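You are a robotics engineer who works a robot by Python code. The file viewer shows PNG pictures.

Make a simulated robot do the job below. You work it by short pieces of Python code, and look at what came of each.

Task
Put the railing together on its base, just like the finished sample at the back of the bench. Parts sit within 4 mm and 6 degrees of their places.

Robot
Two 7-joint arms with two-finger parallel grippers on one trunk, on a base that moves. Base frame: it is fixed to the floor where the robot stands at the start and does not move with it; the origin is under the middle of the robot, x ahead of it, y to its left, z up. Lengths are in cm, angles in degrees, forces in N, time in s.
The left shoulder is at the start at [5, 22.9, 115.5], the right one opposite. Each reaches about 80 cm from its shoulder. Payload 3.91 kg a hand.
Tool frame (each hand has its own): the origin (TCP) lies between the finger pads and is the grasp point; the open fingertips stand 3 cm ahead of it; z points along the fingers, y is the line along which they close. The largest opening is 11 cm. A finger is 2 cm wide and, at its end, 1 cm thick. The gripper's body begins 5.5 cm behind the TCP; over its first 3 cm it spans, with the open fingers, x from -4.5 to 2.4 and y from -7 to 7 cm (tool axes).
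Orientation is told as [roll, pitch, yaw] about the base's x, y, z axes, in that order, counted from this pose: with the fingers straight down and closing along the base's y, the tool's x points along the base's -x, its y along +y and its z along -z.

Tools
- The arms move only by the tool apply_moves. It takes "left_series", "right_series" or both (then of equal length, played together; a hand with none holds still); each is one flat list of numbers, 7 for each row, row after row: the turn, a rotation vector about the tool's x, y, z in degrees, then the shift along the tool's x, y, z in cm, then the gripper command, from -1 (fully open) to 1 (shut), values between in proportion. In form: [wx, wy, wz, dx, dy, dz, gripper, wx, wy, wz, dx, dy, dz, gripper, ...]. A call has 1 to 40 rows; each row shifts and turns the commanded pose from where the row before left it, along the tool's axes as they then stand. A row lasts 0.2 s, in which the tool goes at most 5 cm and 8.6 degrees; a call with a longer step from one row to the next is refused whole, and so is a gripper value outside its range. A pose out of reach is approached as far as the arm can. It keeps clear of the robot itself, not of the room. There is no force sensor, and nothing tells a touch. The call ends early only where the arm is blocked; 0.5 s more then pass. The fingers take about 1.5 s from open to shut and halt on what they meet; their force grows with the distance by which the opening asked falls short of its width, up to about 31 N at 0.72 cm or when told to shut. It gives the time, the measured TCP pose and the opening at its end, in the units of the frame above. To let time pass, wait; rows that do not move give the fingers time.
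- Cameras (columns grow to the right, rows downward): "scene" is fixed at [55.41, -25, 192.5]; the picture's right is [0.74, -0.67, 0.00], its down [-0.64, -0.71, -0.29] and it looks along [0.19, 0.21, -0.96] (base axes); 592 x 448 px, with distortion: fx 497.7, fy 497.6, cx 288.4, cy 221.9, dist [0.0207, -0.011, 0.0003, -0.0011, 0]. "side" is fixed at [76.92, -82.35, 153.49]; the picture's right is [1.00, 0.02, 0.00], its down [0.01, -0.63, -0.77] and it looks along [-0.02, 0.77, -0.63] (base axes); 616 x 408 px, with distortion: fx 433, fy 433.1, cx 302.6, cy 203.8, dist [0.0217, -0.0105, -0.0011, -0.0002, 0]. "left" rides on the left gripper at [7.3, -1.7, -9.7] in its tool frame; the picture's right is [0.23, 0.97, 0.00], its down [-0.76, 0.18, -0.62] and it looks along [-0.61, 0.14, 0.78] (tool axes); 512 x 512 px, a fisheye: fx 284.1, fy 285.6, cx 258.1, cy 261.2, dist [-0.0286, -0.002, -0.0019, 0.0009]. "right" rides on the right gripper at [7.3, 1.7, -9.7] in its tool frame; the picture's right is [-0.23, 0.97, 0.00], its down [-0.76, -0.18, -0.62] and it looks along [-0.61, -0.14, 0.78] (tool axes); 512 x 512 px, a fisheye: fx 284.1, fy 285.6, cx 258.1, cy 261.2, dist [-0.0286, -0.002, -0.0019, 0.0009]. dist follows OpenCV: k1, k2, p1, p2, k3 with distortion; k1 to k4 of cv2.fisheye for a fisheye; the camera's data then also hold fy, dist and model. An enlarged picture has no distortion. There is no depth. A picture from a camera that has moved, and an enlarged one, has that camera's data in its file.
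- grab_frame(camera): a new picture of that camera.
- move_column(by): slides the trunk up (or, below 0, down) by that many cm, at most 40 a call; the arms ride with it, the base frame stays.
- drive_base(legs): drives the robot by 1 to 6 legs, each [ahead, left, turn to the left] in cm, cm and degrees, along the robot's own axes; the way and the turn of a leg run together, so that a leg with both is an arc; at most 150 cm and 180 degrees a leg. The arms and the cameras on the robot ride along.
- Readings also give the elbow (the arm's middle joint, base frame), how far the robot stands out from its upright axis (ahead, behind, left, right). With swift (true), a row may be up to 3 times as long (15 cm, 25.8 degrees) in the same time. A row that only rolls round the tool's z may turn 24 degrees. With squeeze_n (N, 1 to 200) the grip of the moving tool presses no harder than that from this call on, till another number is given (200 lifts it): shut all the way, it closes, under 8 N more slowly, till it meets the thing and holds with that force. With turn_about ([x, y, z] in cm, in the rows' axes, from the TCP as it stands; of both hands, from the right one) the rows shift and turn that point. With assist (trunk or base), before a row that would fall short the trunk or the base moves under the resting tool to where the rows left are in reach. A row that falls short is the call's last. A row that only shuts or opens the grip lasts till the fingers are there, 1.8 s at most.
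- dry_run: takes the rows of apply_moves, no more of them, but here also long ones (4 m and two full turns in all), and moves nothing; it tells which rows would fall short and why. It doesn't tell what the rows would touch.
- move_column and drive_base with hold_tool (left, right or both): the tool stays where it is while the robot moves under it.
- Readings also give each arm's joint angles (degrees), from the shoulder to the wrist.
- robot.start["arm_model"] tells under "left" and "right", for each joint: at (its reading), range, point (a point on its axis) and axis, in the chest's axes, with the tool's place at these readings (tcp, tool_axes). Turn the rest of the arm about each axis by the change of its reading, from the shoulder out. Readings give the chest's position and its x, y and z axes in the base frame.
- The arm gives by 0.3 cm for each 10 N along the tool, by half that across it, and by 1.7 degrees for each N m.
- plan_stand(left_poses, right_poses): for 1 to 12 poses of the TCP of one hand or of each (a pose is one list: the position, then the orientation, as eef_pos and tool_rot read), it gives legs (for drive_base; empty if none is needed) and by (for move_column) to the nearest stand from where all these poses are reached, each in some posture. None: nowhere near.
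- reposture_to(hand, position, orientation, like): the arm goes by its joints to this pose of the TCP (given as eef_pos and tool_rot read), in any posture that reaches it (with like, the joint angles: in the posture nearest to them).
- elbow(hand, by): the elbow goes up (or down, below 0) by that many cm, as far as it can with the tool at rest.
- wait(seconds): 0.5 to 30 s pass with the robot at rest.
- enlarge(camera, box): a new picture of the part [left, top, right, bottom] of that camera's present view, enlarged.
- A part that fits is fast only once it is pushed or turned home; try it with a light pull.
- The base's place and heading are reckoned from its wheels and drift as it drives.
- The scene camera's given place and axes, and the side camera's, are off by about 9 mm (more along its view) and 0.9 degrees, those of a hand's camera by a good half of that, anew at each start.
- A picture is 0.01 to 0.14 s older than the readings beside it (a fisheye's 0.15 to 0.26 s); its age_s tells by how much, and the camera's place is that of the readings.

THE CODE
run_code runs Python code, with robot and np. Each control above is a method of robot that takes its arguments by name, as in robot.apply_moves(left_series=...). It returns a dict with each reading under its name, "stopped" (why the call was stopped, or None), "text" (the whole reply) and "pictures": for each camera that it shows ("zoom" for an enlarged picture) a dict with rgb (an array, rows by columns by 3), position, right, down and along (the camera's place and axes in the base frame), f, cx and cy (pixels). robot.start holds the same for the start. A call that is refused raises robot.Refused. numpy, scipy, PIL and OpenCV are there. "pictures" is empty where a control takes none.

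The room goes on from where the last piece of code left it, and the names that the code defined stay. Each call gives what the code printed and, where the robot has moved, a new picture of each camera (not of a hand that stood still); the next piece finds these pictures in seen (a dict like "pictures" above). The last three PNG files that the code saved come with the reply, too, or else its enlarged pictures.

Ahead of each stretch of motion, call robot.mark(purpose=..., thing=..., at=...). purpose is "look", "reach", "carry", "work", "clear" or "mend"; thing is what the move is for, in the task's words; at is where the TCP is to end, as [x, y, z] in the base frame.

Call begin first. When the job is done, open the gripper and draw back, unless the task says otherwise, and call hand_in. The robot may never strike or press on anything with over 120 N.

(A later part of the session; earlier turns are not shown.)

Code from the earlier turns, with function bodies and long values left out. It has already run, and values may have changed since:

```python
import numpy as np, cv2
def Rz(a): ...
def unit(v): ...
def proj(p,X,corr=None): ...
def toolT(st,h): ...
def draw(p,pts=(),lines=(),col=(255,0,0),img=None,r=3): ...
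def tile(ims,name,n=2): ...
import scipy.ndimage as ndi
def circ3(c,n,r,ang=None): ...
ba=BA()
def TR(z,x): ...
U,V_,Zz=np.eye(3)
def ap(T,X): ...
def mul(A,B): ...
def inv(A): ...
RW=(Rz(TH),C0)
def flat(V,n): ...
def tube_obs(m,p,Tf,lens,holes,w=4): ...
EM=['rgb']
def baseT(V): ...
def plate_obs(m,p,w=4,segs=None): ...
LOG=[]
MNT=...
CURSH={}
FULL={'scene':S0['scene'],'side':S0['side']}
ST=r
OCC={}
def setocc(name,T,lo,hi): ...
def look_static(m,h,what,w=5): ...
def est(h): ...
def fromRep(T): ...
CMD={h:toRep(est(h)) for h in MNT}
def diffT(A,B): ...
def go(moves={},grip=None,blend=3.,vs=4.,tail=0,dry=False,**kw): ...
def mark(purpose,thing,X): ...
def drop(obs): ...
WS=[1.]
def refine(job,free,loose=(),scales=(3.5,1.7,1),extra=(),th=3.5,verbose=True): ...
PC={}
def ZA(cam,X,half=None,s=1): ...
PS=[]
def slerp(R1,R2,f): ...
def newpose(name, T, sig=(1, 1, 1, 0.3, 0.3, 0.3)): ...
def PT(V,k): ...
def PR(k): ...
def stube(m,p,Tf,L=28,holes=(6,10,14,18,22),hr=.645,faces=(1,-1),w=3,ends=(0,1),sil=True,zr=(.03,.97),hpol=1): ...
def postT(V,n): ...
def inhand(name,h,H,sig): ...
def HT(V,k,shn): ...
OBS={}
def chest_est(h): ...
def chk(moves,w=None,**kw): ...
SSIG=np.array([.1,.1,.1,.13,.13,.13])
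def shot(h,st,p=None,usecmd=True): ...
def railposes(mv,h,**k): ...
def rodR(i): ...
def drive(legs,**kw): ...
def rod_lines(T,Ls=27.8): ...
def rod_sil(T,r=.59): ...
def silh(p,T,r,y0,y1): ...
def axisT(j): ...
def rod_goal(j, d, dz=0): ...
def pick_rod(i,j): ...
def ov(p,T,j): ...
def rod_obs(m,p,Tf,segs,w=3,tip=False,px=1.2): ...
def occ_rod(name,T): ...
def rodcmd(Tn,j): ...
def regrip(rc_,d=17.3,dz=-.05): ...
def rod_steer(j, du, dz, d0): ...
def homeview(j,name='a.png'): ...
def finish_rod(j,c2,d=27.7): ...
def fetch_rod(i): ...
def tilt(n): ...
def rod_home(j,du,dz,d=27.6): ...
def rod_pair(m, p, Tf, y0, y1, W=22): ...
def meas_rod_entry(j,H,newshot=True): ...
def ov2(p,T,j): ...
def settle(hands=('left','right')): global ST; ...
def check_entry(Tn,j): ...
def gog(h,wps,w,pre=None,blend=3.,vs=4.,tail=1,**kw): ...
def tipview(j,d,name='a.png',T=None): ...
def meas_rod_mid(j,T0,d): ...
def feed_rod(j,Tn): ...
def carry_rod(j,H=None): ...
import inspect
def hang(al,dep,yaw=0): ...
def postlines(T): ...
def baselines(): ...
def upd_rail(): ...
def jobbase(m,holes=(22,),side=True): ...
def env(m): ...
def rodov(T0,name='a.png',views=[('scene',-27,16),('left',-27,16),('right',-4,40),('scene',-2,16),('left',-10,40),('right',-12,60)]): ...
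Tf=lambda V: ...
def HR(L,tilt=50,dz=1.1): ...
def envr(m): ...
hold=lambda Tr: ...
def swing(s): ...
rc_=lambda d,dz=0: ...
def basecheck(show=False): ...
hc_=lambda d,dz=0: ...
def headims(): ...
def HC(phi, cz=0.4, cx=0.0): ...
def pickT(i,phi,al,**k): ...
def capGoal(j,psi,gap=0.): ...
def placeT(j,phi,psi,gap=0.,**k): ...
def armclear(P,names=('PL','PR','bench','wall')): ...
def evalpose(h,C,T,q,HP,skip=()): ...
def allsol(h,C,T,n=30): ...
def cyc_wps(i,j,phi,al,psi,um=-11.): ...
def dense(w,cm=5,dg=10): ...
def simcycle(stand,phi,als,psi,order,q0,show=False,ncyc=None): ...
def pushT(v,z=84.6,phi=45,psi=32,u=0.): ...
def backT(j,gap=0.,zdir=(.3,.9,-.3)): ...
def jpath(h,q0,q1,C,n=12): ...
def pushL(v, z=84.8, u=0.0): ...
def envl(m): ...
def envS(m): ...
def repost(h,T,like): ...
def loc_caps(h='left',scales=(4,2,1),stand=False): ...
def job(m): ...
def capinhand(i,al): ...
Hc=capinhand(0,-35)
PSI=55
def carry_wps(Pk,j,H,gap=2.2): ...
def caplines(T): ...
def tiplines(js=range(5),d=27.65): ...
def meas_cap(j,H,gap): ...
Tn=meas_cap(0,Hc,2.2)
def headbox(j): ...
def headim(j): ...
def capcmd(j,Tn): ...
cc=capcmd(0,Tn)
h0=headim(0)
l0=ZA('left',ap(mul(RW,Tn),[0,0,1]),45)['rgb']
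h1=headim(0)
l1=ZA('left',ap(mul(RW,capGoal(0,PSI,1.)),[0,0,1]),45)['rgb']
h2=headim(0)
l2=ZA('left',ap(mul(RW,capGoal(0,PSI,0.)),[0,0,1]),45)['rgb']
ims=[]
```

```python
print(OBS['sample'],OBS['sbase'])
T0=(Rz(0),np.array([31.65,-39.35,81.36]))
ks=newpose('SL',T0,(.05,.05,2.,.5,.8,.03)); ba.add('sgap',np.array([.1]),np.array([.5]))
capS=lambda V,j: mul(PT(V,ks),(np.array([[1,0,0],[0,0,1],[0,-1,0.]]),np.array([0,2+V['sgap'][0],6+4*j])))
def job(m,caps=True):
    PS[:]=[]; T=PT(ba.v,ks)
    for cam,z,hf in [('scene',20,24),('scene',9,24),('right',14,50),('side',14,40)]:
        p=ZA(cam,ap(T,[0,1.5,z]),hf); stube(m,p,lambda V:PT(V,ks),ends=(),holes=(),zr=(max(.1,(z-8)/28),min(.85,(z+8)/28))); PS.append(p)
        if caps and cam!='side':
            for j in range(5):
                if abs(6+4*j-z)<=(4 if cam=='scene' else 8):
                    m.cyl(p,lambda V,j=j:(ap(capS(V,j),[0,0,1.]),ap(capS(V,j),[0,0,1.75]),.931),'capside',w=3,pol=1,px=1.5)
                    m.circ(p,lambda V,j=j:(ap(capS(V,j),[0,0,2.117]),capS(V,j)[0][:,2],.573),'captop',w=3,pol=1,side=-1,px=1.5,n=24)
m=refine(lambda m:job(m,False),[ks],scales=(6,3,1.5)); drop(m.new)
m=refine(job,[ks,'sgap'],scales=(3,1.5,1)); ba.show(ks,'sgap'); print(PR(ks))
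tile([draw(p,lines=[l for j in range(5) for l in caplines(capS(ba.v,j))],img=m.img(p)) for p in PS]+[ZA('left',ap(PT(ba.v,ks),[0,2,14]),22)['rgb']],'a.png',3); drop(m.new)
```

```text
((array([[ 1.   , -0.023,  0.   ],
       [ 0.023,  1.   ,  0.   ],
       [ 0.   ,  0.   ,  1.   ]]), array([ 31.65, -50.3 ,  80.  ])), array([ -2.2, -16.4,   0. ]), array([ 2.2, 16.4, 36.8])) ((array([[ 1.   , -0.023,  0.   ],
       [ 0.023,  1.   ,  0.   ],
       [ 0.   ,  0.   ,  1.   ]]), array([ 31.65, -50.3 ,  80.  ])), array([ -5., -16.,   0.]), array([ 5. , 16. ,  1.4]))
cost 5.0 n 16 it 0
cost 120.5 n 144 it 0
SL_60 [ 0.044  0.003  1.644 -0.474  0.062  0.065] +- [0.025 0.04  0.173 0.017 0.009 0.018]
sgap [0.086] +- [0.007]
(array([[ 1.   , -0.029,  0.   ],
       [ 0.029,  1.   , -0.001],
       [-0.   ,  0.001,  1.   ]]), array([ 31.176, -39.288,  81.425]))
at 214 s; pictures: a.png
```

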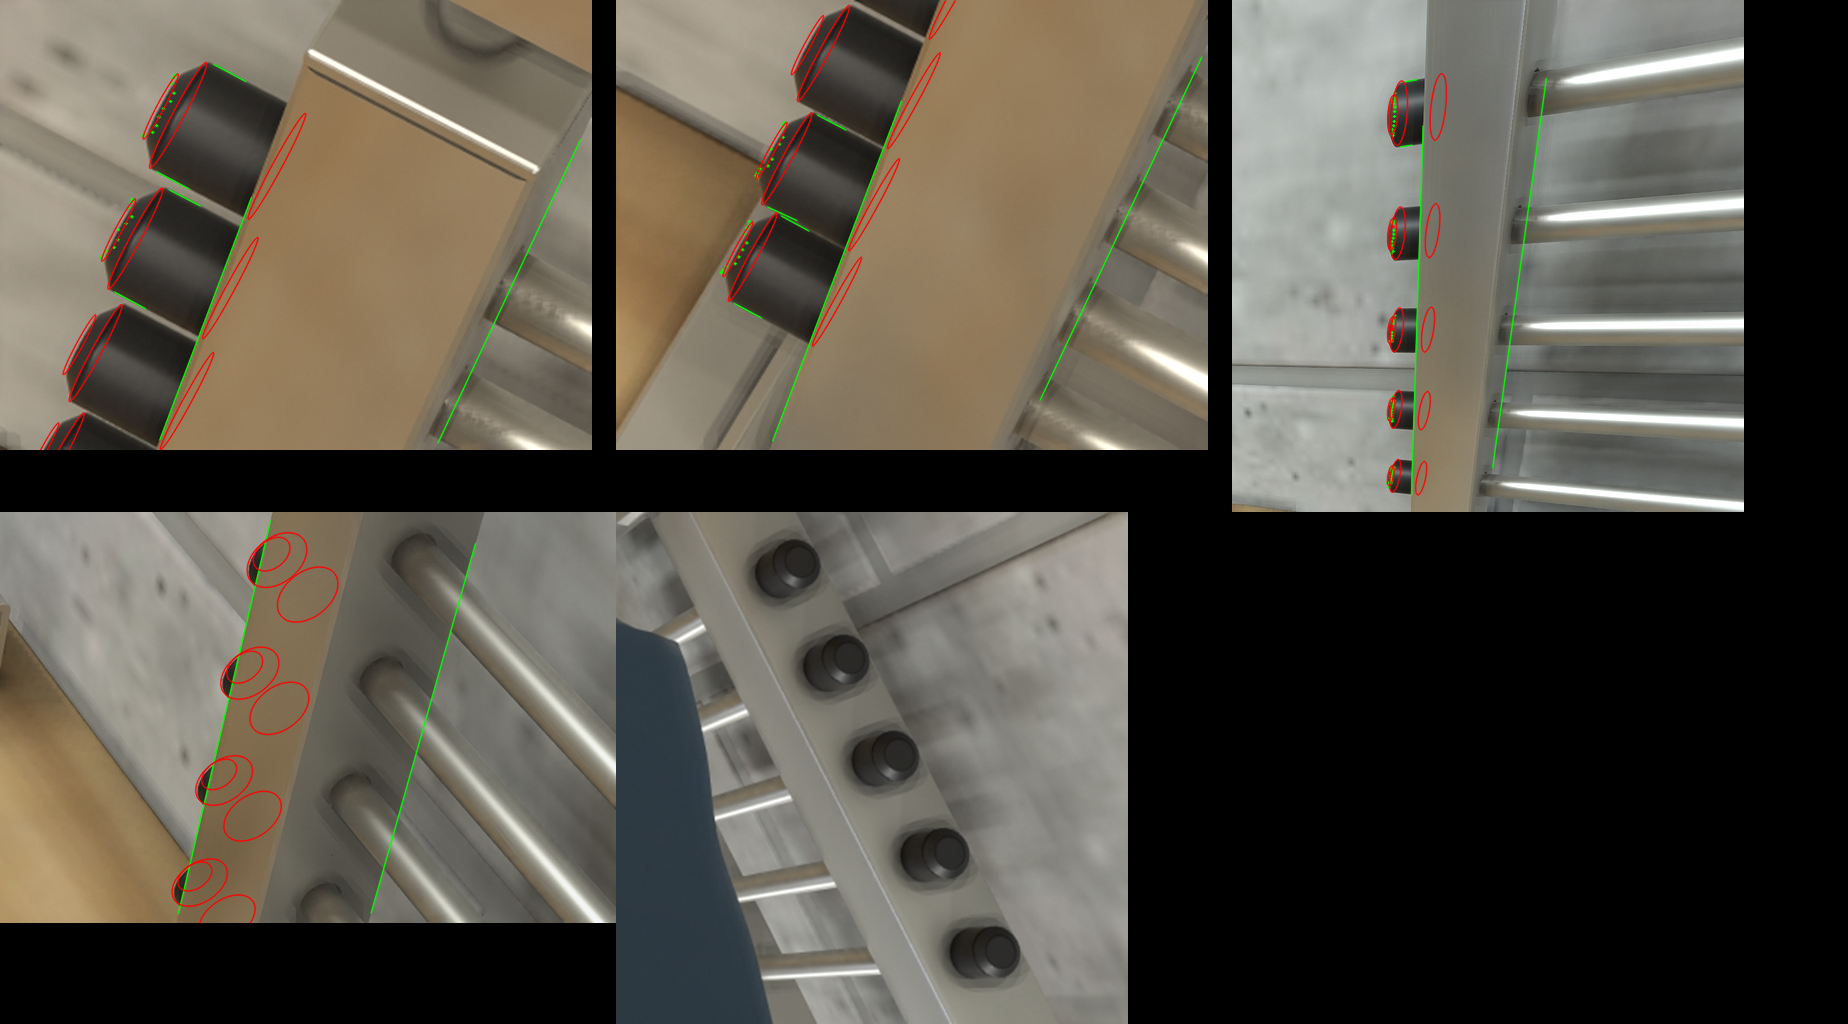

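```python
ZB=(.22,.94,-.26)
def backT(j,gap=0.,zdir=ZB):
    A=axisT(j); z=unit(np.array(zdir)); R=TR(z,Zz); return (R,ap(A,[0,-2.95-gap,-.05])-3.03*z)
RPARK=fromRep(CMD['right'])
def back_wps(j,gap=.7):
    B=backT(j,5); return [(slerp(RPARK[0],B[0],.7),np.array([-3.5,-31,(B[1][2]+RPARK[1][2])/2-2])),B,backT(j,gap)+(1.5,)]
W=back_wps(0); chk({'right':W},w=0,th=1.5); chk({'right':W[:1]},w=5.6,th=2.5)
mark('work','rod',backT(0,0)[1])
go({'right':W},grip={'right':0},tail=2)
sr=CURSH['right']
def loc_back(j):
    s=CURSH['right']
    def job(m):
        PS[:]=[]; Tp=postT(ba.v,'PR')
        p=ZA('right',ap(Tp,[0,-2,9+4*j]),90); stube(m,p,lambda V:postT(V,'PR'),ends=(1,),holes=(),zr=(.08,.97)); PS.append(p)
        p=ZA('right',ap(baseT(ba.v),[0,-12,1.4]),90); plate_obs(m,p,3); PS.append(p)
        PS.extend(look_static(m,'right',['rail:-11'],3))
    m=refine(job,[s],[s],scales=(3,1.7,1)); ims=[m.img(p) for p in PS]; drop(m.new); print('right-cmd',diffT(fromRep(CMD['right']),est('right'))); return ims
ims=loc_back(0); tile(ims+[headim(0)],'a.png',2)
```

```text
right N 12 close: {('PR', 'hand'): (1.02, 11)} | ik err 0.0 margin 27 q [49, 27, -67, 78, -54, 32, -77] elbow [-27. -54.  97.]
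right N 7 close: {} | ik err 0.0 margin 26 q [46, 56, -64, 102, -52, 24, -68] elbow [-34. -66. 103.]
t 217.2 stopped None chest z 115.44
  right [ -0.52 -15.8   88.1 ] act-cmd [ 0.04  0.01  0.   -0.08  0.04 -0.05] w 0.02 q [49, 28, -68, 78, -54, 32, -76] elb [-27. -54.  97.]
cost 11.0 n 40 it 0
right-cmd [ 0.093 -0.039 -0.07  -0.08   0.083  0.115]
at 217 s; pictures: scene, right, side, a.png
```

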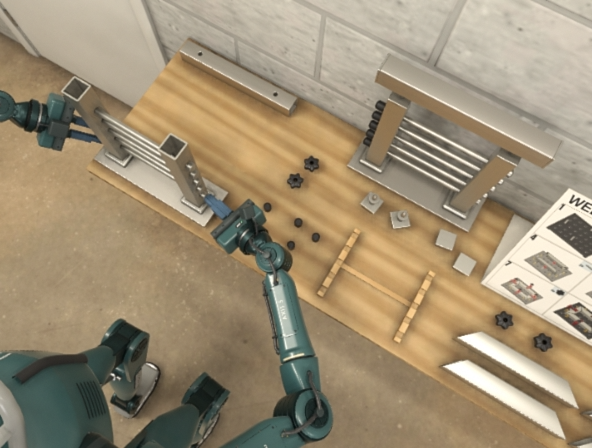

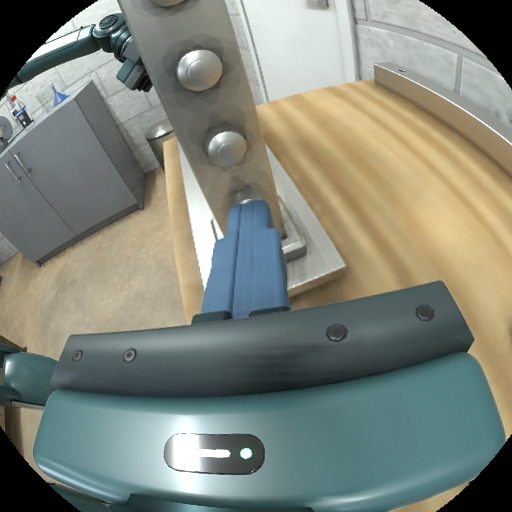

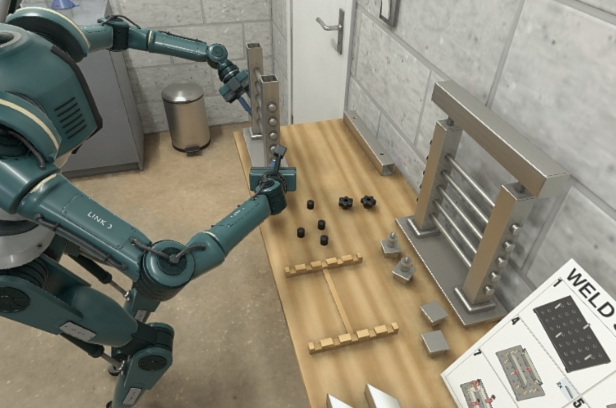

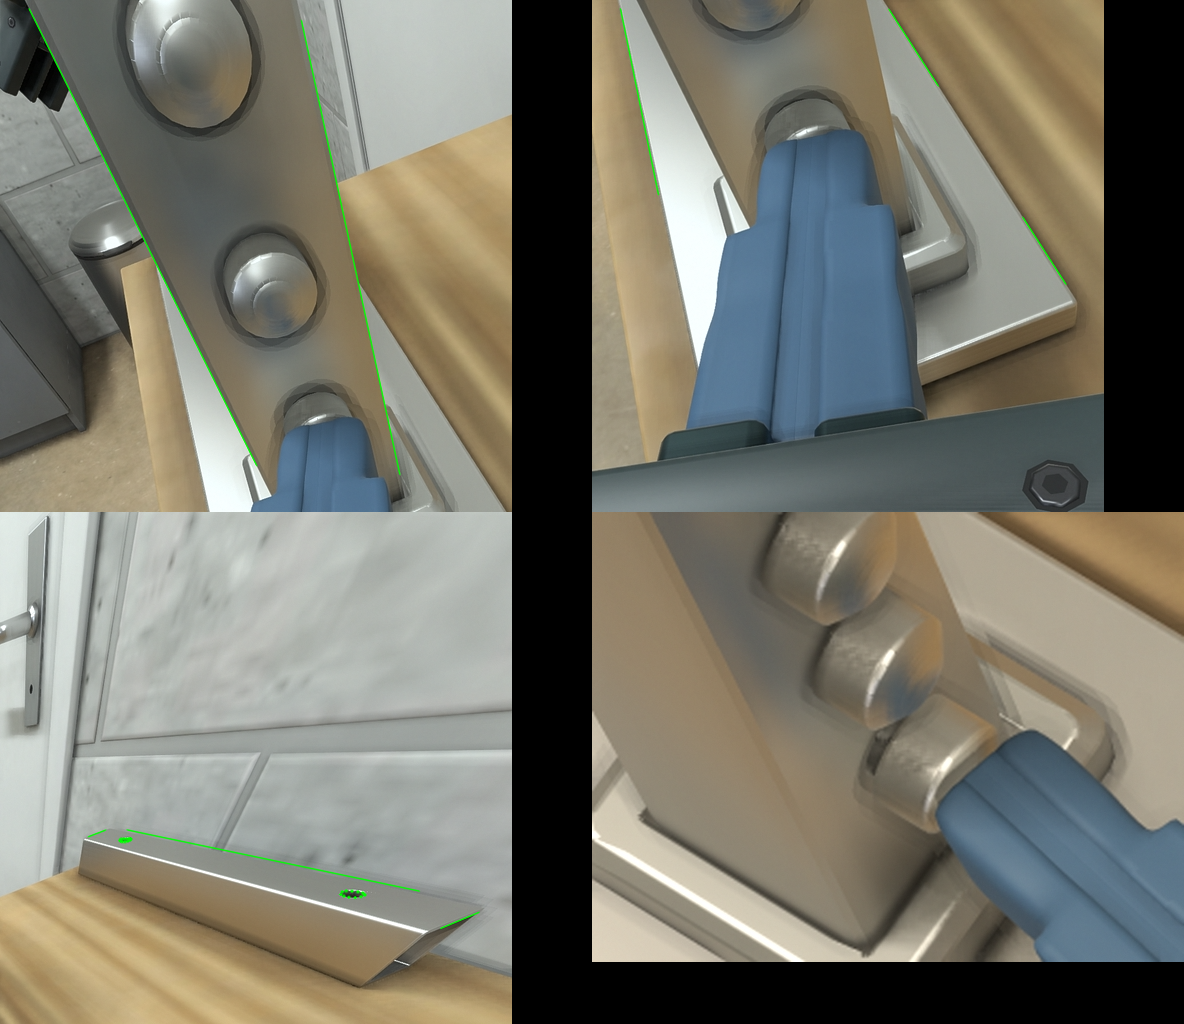

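```python
def give(st=None):
    st=st or ST
    return {h:diffT(fromRep(CMD[h]),fromRep(toolT(st,h)))[:3].round(2).tolist() for h in MNT}
print(give())
go({'right':[backT(0,0.05)+(.2,)]},tail=2); print(give()); shot('left',ST,usecmd=False)
h3=headim(0); l3=ZA('left',ap(mul(RW,capGoal(0,PSI,0.)),[0,0,1]),45)['rgb']
tile([h0,h3,l2,l3],'a.png',2)
```

```text
{'left': [-0.07, 0.13, 0.05], 'right': [0.19, 0.02, 0.02]}
t 218.7 stopped None chest z 115.44
  right [ -0.54 -15.22  88.1 ] act-cmd [ 0.03 -0.07  0.   -0.13  0.07 -0.17] w 0.02 q [50, 27, -68, 79, -55, 31, -76] elb [-26. -54.  97.]
{'left': [-0.0, 0.08, -0.13], 'right': [0.11, -0.26, -0.01]}
at 219 s; pictures: scene, right, side, a.png
```

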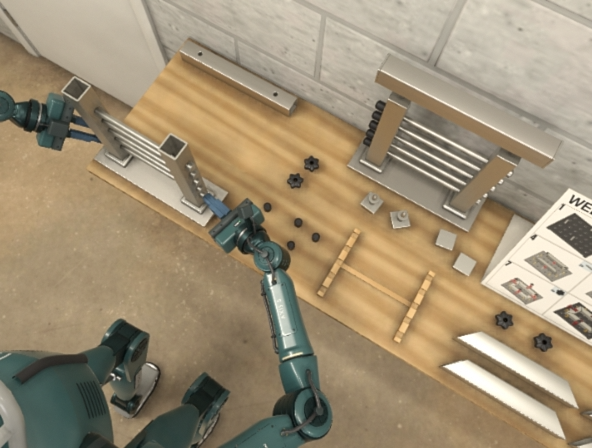

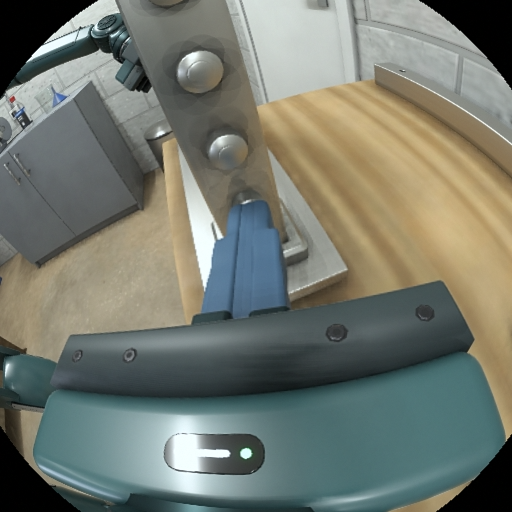

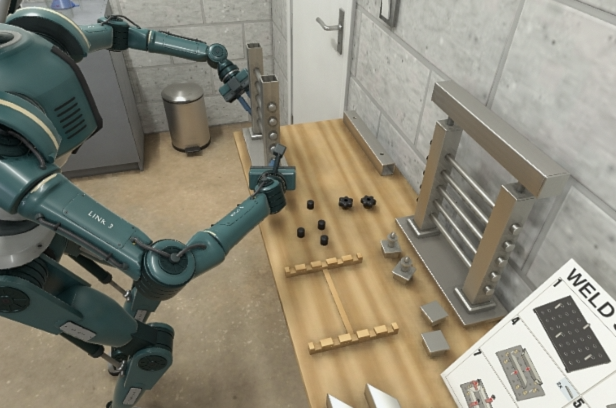

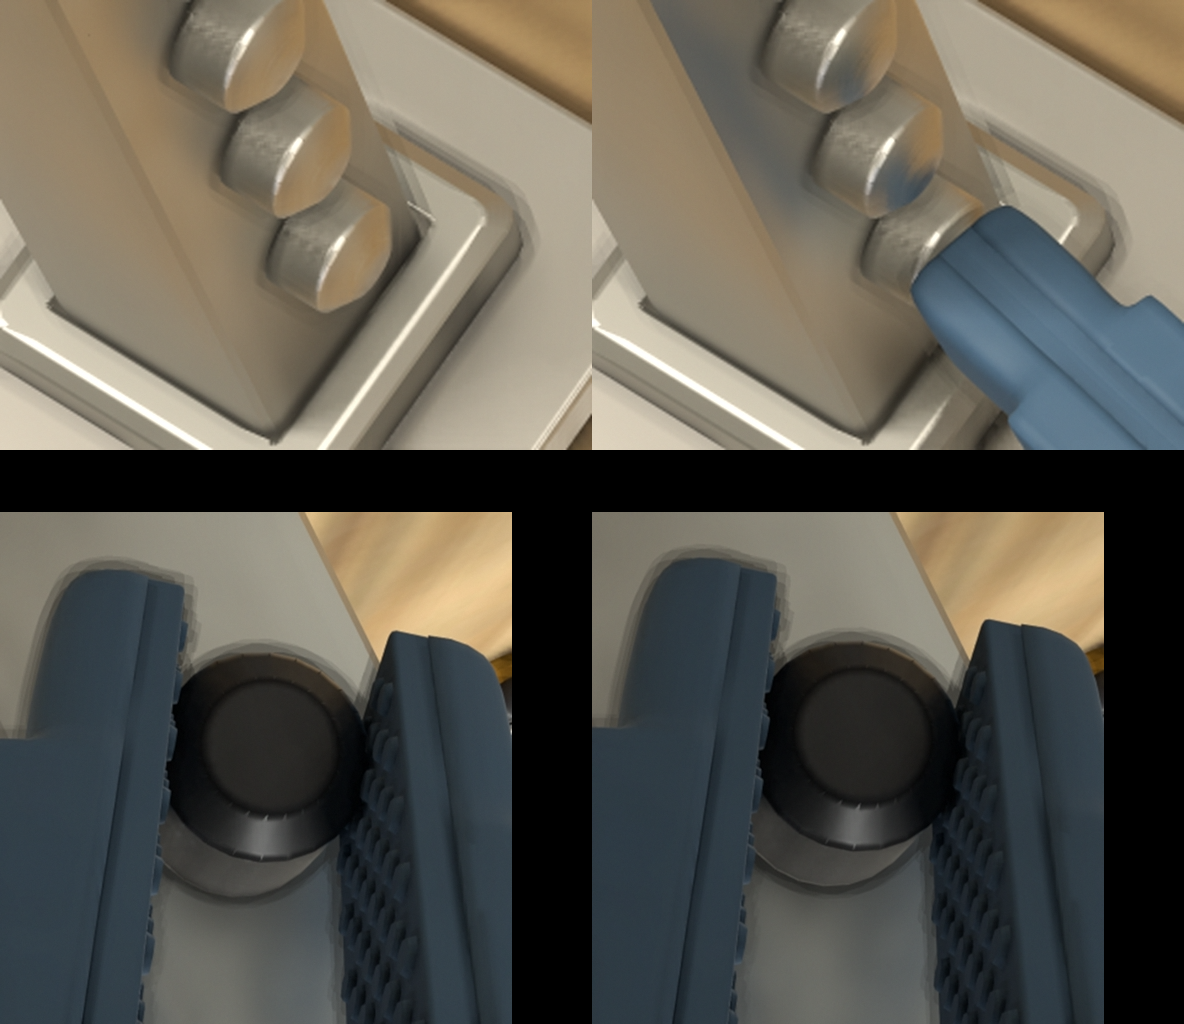

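```python
import io,contextlib
def capgap(j,H,quiet=True):
    with contextlib.redirect_stdout(io.StringIO()): Tn=meas_cap(j,H,0)
    return diffT(capGoal(j,PSI,0),Tn)[:3].round(2)
print('now',capgap(0,Hc))
go({'left':[cc(-.35)+(.2,)]},tail=2); print(give(),'pressed',capgap(0,Hc)); h4=headim(0)
go({'left':[cc(.45)+(.25,)]},tail=2); print(give(),'pulled',capgap(0,Hc)); h5=headim(0)
tile([h3,h4,h5],'b.png',3)
```

```text
now [-0.11  0.47 -0.05]
t 220.0 stopped None chest z 115.44
  left [-1.01 17.49 88.56] act-cmd [-0.    0.13 -0.03  0.27 -0.05  0.12] w 1.74 q [53, 70, -68, 81, 128, -46, -118] elb [-38.  33. 108.]
{'left': [0.01, 0.5, -0.09], 'right': [-0.03, -0.45, 0.07]} pressed [-0.11  0.38 -0.06]
t 221.5 stopped None chest z 115.35
  left [-0.99 18.04 88.6 ] act-cmd [ 0.02 -0.12  0.01  0.05  0.   -0.14] w 1.74 q [52, 70, -67, 81, 129, -47, -119] elb [-38.  33. 108.]
{'left': [0.01, -0.31, 0.11], 'right': [0.11, -0.18, 0.0]} pulled [-0.07  0.45 -0.06]
at 222 s; pictures: scene, side, a.png, b.png
```

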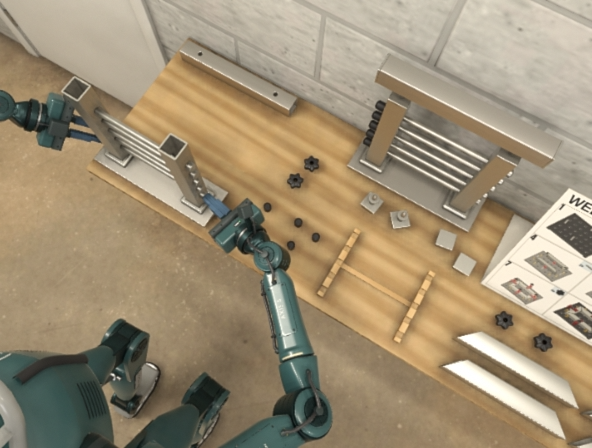

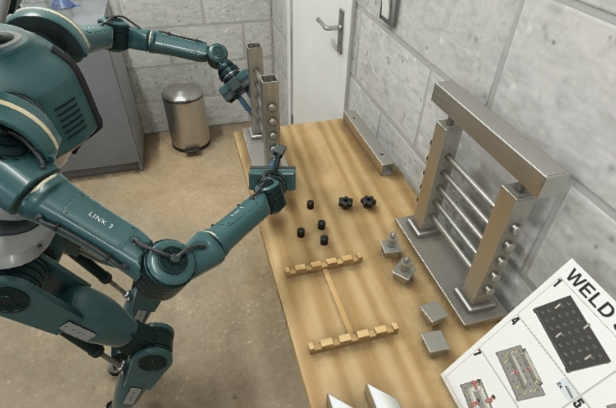

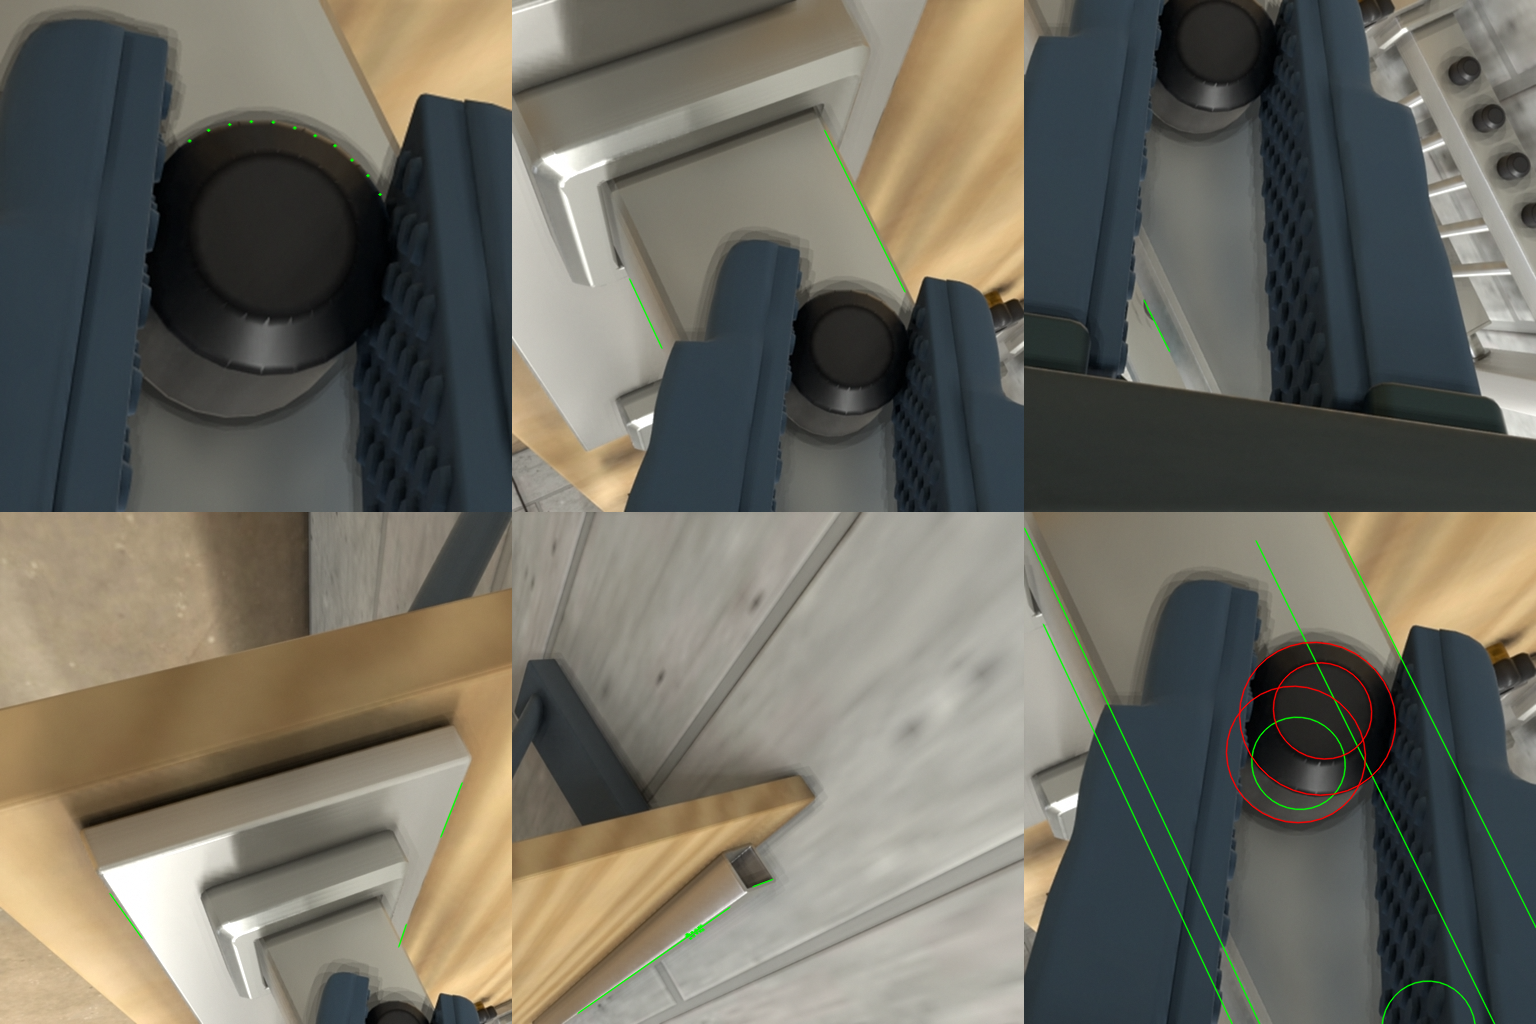

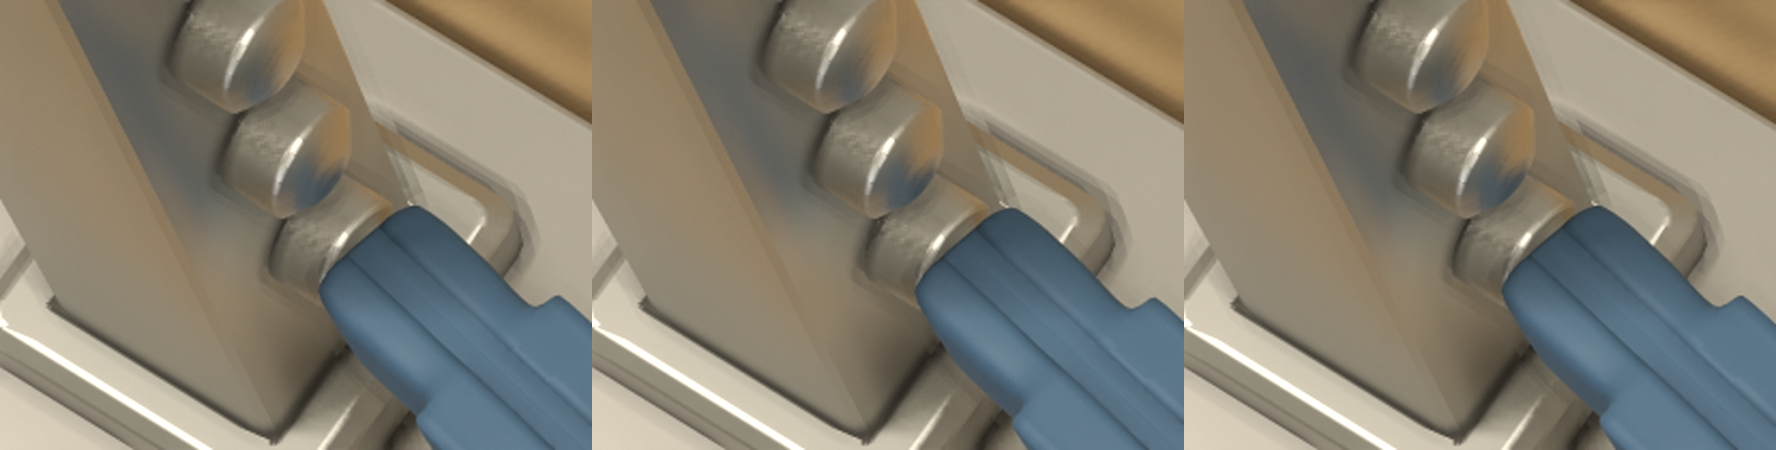

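```python
Ls=[(r['time'],r['pictures']['left']) for r in LOG[-9:] if r.get('pictures') and 'left' in r['pictures']]
print([t for t,_ in Ls])
def gray(p): return cv2.cvtColor(np.ascontiguousarray(p['rgb']),cv2.COLOR_RGB2GRAY)
ref=[p for t,p in Ls if abs(t-213.6)<.2][0]
pts=np.float32([[114,152],[281,97],[58,130],[483,82],[161,180],[253,141]]).reshape(-1,1,2)
for t,p in Ls:
    if t<209: continue
    q,st_,_=cv2.calcOpticalFlowPyrLK(gray(ref),gray(p),pts,None,winSize=(17,17),maxLevel=3); q=q[:,0]
    print(t,(q-pts[:,0]).round(1).tolist(),'base end width %.2f'%np.linalg.norm(q[0]-q[1]))
tile([ZA('scene',ap(mul(RW,capGoal(0,PSI,0)),[0,0,1]),20)['rgb'],ZA('side',ap(mul(RW,capGoal(0,PSI,0)),[0,0,1]),14)['rgb']],'a.png',2)
```

```text
[]
Traceback (most recent call last):
  File "code134", line 4, in <module>
    ref=[p for t,p in Ls if abs(t-213.6)<.2][0]
        ~~~~~~~~~~~~~~~~~~~~~~~~~~~~~~~~~~~~^^^
IndexError: list index out of range
at 222 s; pictures: none, as the robot has not moved
```

```python
def end_obs(m,p,w=3):
    B=lambda V:baseT(V); bd=lambda V:V['bd']
    m.line(p,lambda V:ap(B(V),[[-4.5,bd(V)[1],0],[4.5,bd(V)[1],0]]),'endbot',w=w,t0=0,t1=1,px=1.5)
    for s in (-1,1):
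        m.cyl(p,lambda V,s=s:(ap(B(V),[s*(bd(V)[0]-.08),bd(V)[1]-.08,.2]),ap(B(V),[s*(bd(V)[0]-.08),bd(V)[1]-.08,1.2]),.08),'endv',w=w,out=B(ba.v)[0]@[s,0,0],t0=0,t1=1)
        m.cyl(p,lambda V,s=s:(ap(B(V),[s*(bd(V)[0]-.08),15.6,bd(V)[2]-.08]),ap(B(V),[s*(bd(V)[0]-.08),11,bd(V)[2]-.08]),.08),'sidetop',w=w,out=B(ba.v)[0]@[s,0,1],t0=0,t1=1)
print(ba.v['bd'])
def meas_cap(j,H,gap,show=True):
    s=CURSH['left']; kc=inhand('capH','left',H,(1.,1.,.01,.1,.1,.03)); Tf=lambda V:HT(V,kc,s)
    def job(m):
        PS[:]=[]; T=Tf(ba.v)
        p=ZA('left',ap(T,[0,0,1.5]),32)
        m.circ(p,lambda V:(ap(Tf(V),[0,0,1.8]),Tf(V)[0][:,2],.931),'capsh',w=3,pol=1,side=-1,px=1.5,n=36); PS.append(p)
        setocc('cap',T,(-.95,-.95,0),(.95,.95,2.1))
        Tp=postT(ba.v,'PL')
        for z in (4+4*j,9+4*j):
            p=ZA('left',ap(Tp,[0,2,z]),70); stube(m,p,lambda V:postT(V,'PL'),ends=(1,),holes=(),zr=(max(.06,(z-5)/28),min(.97,(z+3)/28))); PS.append(p)
        p=ZA('left',ap(baseT(ba.v),[0,15,1.4]),90); end_obs(m,p,3); PS.append(p)
        p=ZA('left',ap(flat(ba.v,'rail'),[0,11,3.9]),60); tube_obs(m,p,lambda V:flat(V,'rail'),lambda V:V['rlen'],[],3); PS.append(p); OCC.pop('cap')
    m=refine(job,[s,kc],[s],scales=(3,1.7,1)); ba.show(s,kc); Tn=mul(inv(RW),Tf(ba.v))
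    p=ZA('left',ap(Tf(ba.v),[0,0,-1]),60)
    if show: tile([m.img(p) for p in PS]+[draw(p,lines=caplines(Tf(ba.v)),img=draw(p,lines=postlines(postT(ba.v,'PL'))[1:5]+[ap(postT(ba.v,'PL'),circ3([0,2,6+4*i],V_,.645)) for i in range(5)],col=(0,255,0)))],'a.png',3)
    drop(m.new); print('cap - goal',diffT(capGoal(j,PSI,gap),Tn),'hand-cmd',diffT(fromRep(CMD['left']),est('left'))); return Tn
Tn2=meas_cap(0,Hc,0)
tile([ZA('scene',ap(mul(RW,capGoal(0,PSI,0)),[0,0,1]),20)['rgb'],ZA('side',ap(mul(RW,capGoal(0,PSI,0)),[0,0,1]),14)['rgb']],'b.png',2)
```

```text
[ 5.03  15.975  1.389 11.003]
Traceback (most recent call last):
  File "code135", line 20, in meas_cap
    m=refine(job,[s,kc],[s],scales=(3,1.7,1)); ba.show(s,kc); Tn=mul(inv(RW),Tf(ba.v))
  File "code27", line 15, in refine
    WS[0]=sc; m=Meas(ba); job(m); WS[0]=1
                          ~~~^^^
  File "code135", line 13, in job
    m.circ(p,lambda V:(ap(Tf(V),[0,0,1.8]),Tf(V)[0][:,2],.931),'capsh',w=3,pol=1,side=-1,px=1.5,n=36); PS.append(p)
    ~~~~~~^^^^^^^^^^^^^^^^^^^^^^^^^^^^^^^^^^^^^^^^^^^^^^^^^^^^^^^^^^^^^^^^^^^^^^^^^^^^^^^^^^^^^^^^^^^
  File "code27", line 9, in <lambda>
    Meas.circ=lambda s,p,fn,name='',w=3,**k:_ci(s,p,fn,name,w=int(round(w*WS[0]*(1.5 if WS[0]>1 else 1))),**k)
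                                            ~~~^^^^^^^^^^^^^^^^^^^^^^^^^^^^^^^^^^^^^^^^^^^^^^^^^^^^^^^^^^^^^^^
RuntimeError: invalid shape for coordinate array
at 222 s; pictures: none, as the robot has not moved
```

```python
WS[0]=1; OCC.pop('cap',None)
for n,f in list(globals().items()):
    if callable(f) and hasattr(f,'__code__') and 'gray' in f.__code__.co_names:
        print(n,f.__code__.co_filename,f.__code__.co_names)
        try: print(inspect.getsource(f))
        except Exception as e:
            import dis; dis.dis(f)
import linecache
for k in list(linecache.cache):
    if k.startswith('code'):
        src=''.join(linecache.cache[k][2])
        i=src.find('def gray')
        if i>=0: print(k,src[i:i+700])
```

```text
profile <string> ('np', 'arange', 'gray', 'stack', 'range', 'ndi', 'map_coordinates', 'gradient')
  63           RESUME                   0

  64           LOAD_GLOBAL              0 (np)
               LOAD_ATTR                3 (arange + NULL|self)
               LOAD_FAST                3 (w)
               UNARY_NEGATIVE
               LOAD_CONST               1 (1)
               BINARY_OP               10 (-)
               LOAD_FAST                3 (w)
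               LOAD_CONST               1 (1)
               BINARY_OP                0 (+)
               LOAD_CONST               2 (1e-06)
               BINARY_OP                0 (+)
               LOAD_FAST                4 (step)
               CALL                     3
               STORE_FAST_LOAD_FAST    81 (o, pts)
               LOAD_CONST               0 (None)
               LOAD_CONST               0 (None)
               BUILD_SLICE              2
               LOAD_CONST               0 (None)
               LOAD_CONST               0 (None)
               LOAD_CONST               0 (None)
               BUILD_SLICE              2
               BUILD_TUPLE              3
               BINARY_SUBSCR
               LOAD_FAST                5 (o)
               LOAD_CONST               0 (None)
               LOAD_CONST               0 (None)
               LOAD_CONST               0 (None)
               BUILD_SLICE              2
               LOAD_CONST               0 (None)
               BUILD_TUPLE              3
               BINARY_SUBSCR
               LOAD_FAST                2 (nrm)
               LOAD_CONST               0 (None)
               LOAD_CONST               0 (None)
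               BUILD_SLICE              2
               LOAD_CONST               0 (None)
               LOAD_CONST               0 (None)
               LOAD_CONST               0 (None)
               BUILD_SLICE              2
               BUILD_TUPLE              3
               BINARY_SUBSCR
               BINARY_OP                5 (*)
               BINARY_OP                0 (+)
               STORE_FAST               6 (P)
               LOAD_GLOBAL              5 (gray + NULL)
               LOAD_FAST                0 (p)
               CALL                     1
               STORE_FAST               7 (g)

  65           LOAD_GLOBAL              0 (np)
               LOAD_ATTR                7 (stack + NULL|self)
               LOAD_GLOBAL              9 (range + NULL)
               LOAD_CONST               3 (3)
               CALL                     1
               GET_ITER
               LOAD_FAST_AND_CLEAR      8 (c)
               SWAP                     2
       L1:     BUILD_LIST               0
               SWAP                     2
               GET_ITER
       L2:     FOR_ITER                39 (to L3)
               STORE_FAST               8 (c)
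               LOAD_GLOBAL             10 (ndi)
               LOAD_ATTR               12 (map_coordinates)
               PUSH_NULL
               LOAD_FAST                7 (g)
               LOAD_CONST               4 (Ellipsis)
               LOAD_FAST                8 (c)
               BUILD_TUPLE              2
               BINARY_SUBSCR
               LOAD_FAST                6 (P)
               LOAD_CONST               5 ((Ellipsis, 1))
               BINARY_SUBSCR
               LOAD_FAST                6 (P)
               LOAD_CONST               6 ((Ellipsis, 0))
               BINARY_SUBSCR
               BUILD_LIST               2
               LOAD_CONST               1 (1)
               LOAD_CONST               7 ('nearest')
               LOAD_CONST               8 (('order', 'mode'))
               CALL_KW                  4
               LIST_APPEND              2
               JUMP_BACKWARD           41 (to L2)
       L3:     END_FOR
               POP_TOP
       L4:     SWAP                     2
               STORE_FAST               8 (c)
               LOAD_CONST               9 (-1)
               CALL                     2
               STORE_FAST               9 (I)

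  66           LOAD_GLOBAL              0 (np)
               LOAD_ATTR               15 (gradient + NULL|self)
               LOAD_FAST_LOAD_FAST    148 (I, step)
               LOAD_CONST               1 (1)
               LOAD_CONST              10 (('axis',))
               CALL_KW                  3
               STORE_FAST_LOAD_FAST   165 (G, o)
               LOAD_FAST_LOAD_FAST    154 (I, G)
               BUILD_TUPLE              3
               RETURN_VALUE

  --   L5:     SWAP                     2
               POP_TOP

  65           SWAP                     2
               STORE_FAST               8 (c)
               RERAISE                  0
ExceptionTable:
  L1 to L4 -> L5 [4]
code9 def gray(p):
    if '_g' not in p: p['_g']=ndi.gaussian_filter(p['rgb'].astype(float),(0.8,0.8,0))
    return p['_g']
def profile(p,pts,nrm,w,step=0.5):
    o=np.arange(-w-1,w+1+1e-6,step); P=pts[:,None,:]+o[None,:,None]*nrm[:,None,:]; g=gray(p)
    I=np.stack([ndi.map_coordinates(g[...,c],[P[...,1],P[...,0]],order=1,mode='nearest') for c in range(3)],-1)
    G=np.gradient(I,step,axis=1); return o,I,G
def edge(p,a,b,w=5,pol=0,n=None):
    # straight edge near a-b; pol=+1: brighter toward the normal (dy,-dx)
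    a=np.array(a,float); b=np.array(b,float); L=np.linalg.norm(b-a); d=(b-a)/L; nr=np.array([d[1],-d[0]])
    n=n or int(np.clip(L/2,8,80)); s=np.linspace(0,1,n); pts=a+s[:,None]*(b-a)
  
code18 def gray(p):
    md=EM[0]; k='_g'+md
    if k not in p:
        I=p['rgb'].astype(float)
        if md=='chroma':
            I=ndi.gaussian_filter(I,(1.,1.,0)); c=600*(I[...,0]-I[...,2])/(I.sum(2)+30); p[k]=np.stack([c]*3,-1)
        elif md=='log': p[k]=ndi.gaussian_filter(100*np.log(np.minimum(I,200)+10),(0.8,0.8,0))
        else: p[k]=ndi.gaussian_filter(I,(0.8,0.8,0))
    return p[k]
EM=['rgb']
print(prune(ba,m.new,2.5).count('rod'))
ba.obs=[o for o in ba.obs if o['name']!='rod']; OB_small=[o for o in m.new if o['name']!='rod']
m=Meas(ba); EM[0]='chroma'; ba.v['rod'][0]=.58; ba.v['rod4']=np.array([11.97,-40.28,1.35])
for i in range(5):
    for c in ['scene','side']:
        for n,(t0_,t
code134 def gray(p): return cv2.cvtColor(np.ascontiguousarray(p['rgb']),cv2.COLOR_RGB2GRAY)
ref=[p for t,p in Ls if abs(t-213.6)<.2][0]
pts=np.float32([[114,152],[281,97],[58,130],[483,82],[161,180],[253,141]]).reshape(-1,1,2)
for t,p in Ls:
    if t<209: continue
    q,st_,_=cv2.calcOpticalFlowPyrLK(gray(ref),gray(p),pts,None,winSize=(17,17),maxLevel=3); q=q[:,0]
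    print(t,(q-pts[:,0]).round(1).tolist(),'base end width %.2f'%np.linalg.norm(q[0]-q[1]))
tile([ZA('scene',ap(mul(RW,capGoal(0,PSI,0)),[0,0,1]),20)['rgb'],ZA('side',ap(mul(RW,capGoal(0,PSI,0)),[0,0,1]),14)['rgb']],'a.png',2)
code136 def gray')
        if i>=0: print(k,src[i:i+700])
at 222 s; pictures: none, as the robot has not moved
```

```python
def gray(p):
    md=EM[0]; k='_g'+md
    if k not in p:
        I=p['rgb'].astype(float)
        if md=='chroma':
            I=ndi.gaussian_filter(I,(1.,1.,0)); c=600*(I[...,0]-I[...,2])/(I.sum(2)+30); p[k]=np.stack([c]*3,-1)
        elif md=='log': p[k]=ndi.gaussian_filter(100*np.log(np.minimum(I,200)+10),(0.8,0.8,0))
        else: p[k]=ndi.gaussian_filter(I,(0.8,0.8,0))
    return p[k]
s=CURSH['left']; ba.pr[s]=(np.zeros(6),np.array(SSIG,float)); print(ba.pr[s])
Tn2=meas_cap(0,Hc,0)
tile([ZA('scene',ap(mul(RW,capGoal(0,PSI,0)),[0,0,1]),20)['rgb'],ZA('side',ap(mul(RW,capGoal(0,PSI,0)),[0,0,1]),14)['rgb']],'b.png',2)
```

```text
(array([0., 0., 0., 0., 0., 0.]), array([0.1 , 0.1 , 0.1 , 0.13, 0.13, 0.13]))
cost 20.0 n 29 it 2
dropped ['sil0']
s143l [-0.182  0.023  0.174  0.12  -0.122 -0.007] +- [0.131 0.204 0.101 0.034 0.022 0.027]
capH_65 [-0.048  0.29   0.     0.018 -0.016  0.005] +- [0.961 0.961 0.01  0.027 0.026 0.03 ]
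cap - goal [-0.094  0.178 -0.044 -0.41   0.08  -0.032] hand-cmd [-0.001 -0.315 -0.101  0.101 -0.246 -0.202]
at 222 s; pictures: a.png, b.png
```

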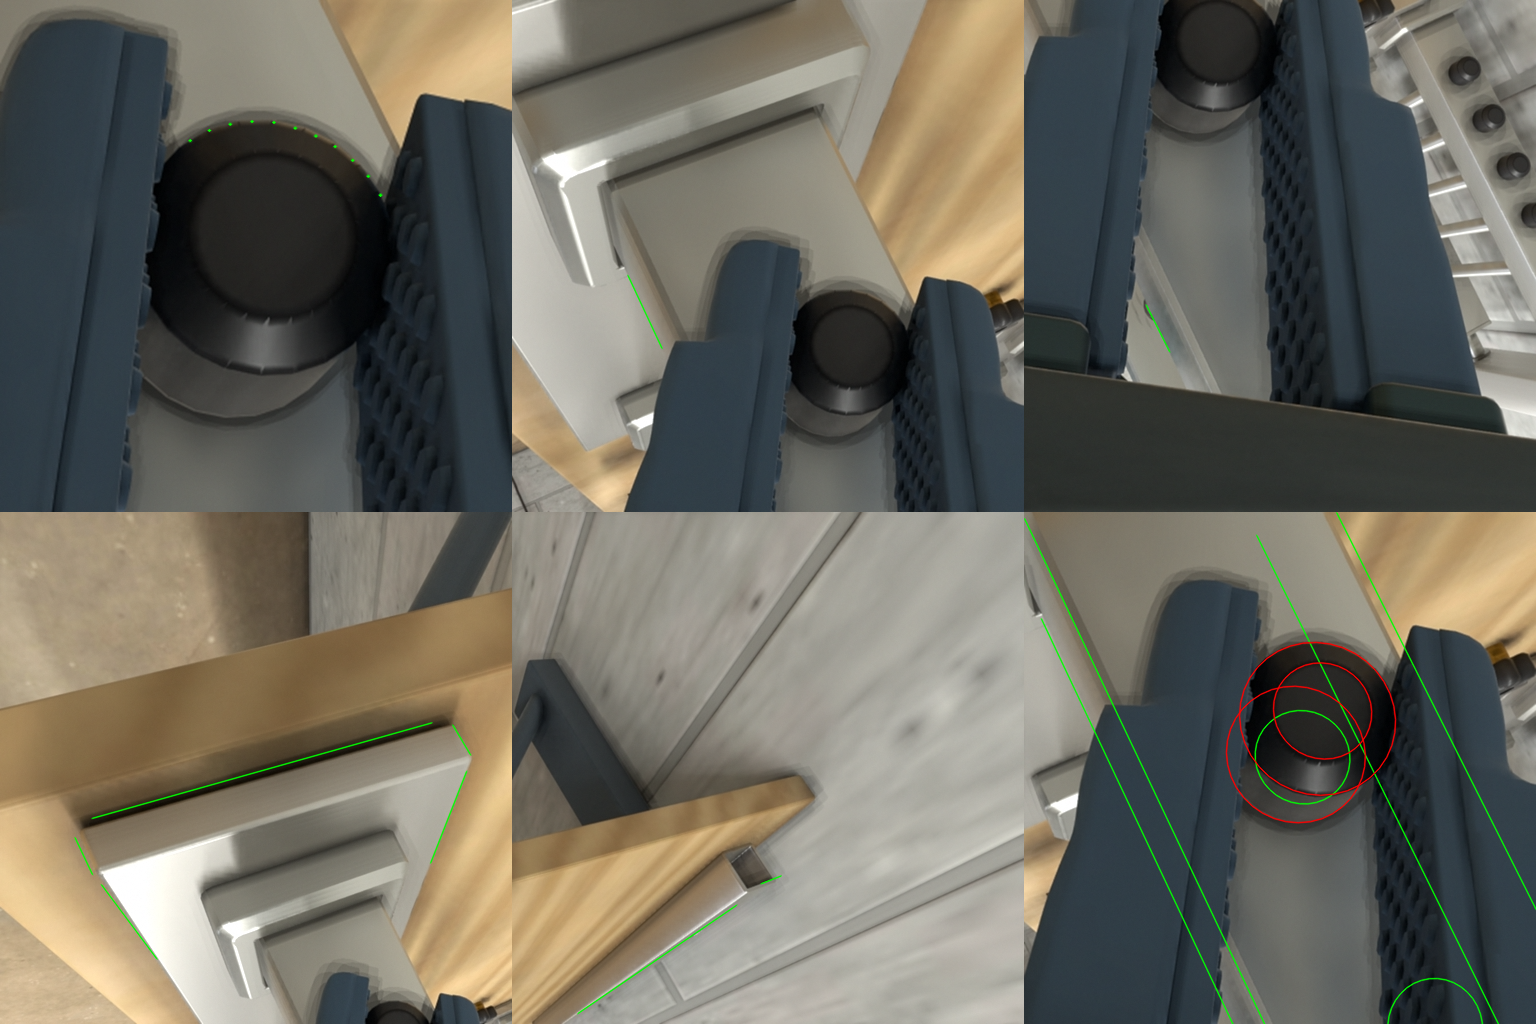

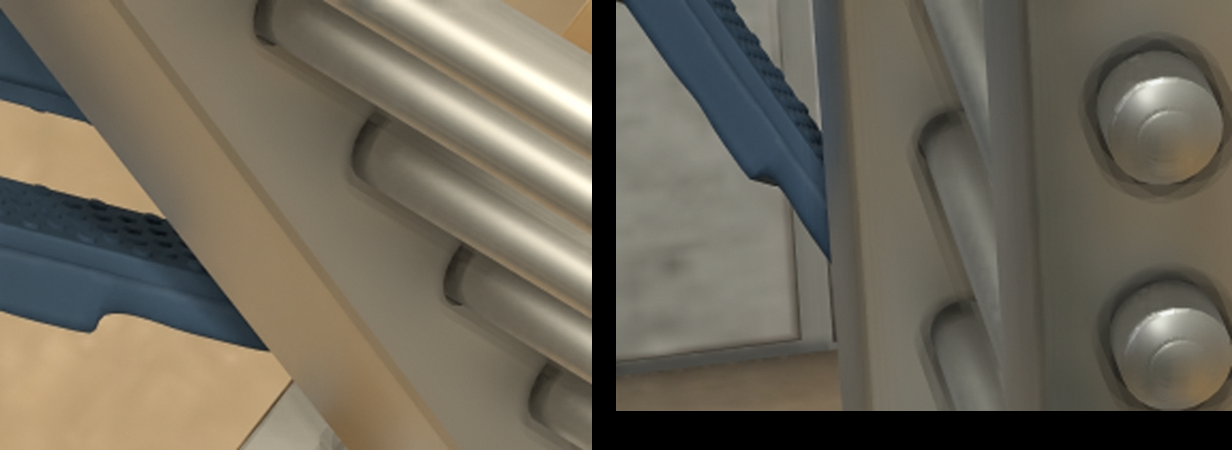

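```python
olds=[(k,p_) for k,v in PC.items() if k[0]=='scene' and abs(k[2]-210.0)<.15 for c_,p_ in v]
print([k for k,_ in olds]); po=olds[0][1]
pn=ZA('scene',ap(mul(RW,capGoal(0,PSI,2.2)),[0,0,0]),25)
plates=[(k,p_) for k,v in PC.items() if k[0]=='left' and k[3]==90 and k[2]>209 for c_,p_ in v]; print([k for k,_ in plates])
tile([po['rgb'],pn['rgb']],'a.png',2)
tile([draw(p_,lines=baselines()) for k,p_ in plates[:1]+plates[-1:]],'b.png',2)
from PIL import Image as _I
_I.open('b.png').resize((1800,900),_I.LANCZOS).save('b.png')
```

```text
[('scene', None, 210.0, 25, 1)]
[('left', 's136l', 210.0, 90, 1), ('left', 's141l', 218.7, 90, 1), ('left', 's142l', 220.0, 90, 1), ('left', 's143l', 221.5, 90, 1)]
at 222 s; pictures: a.png, b.png
```

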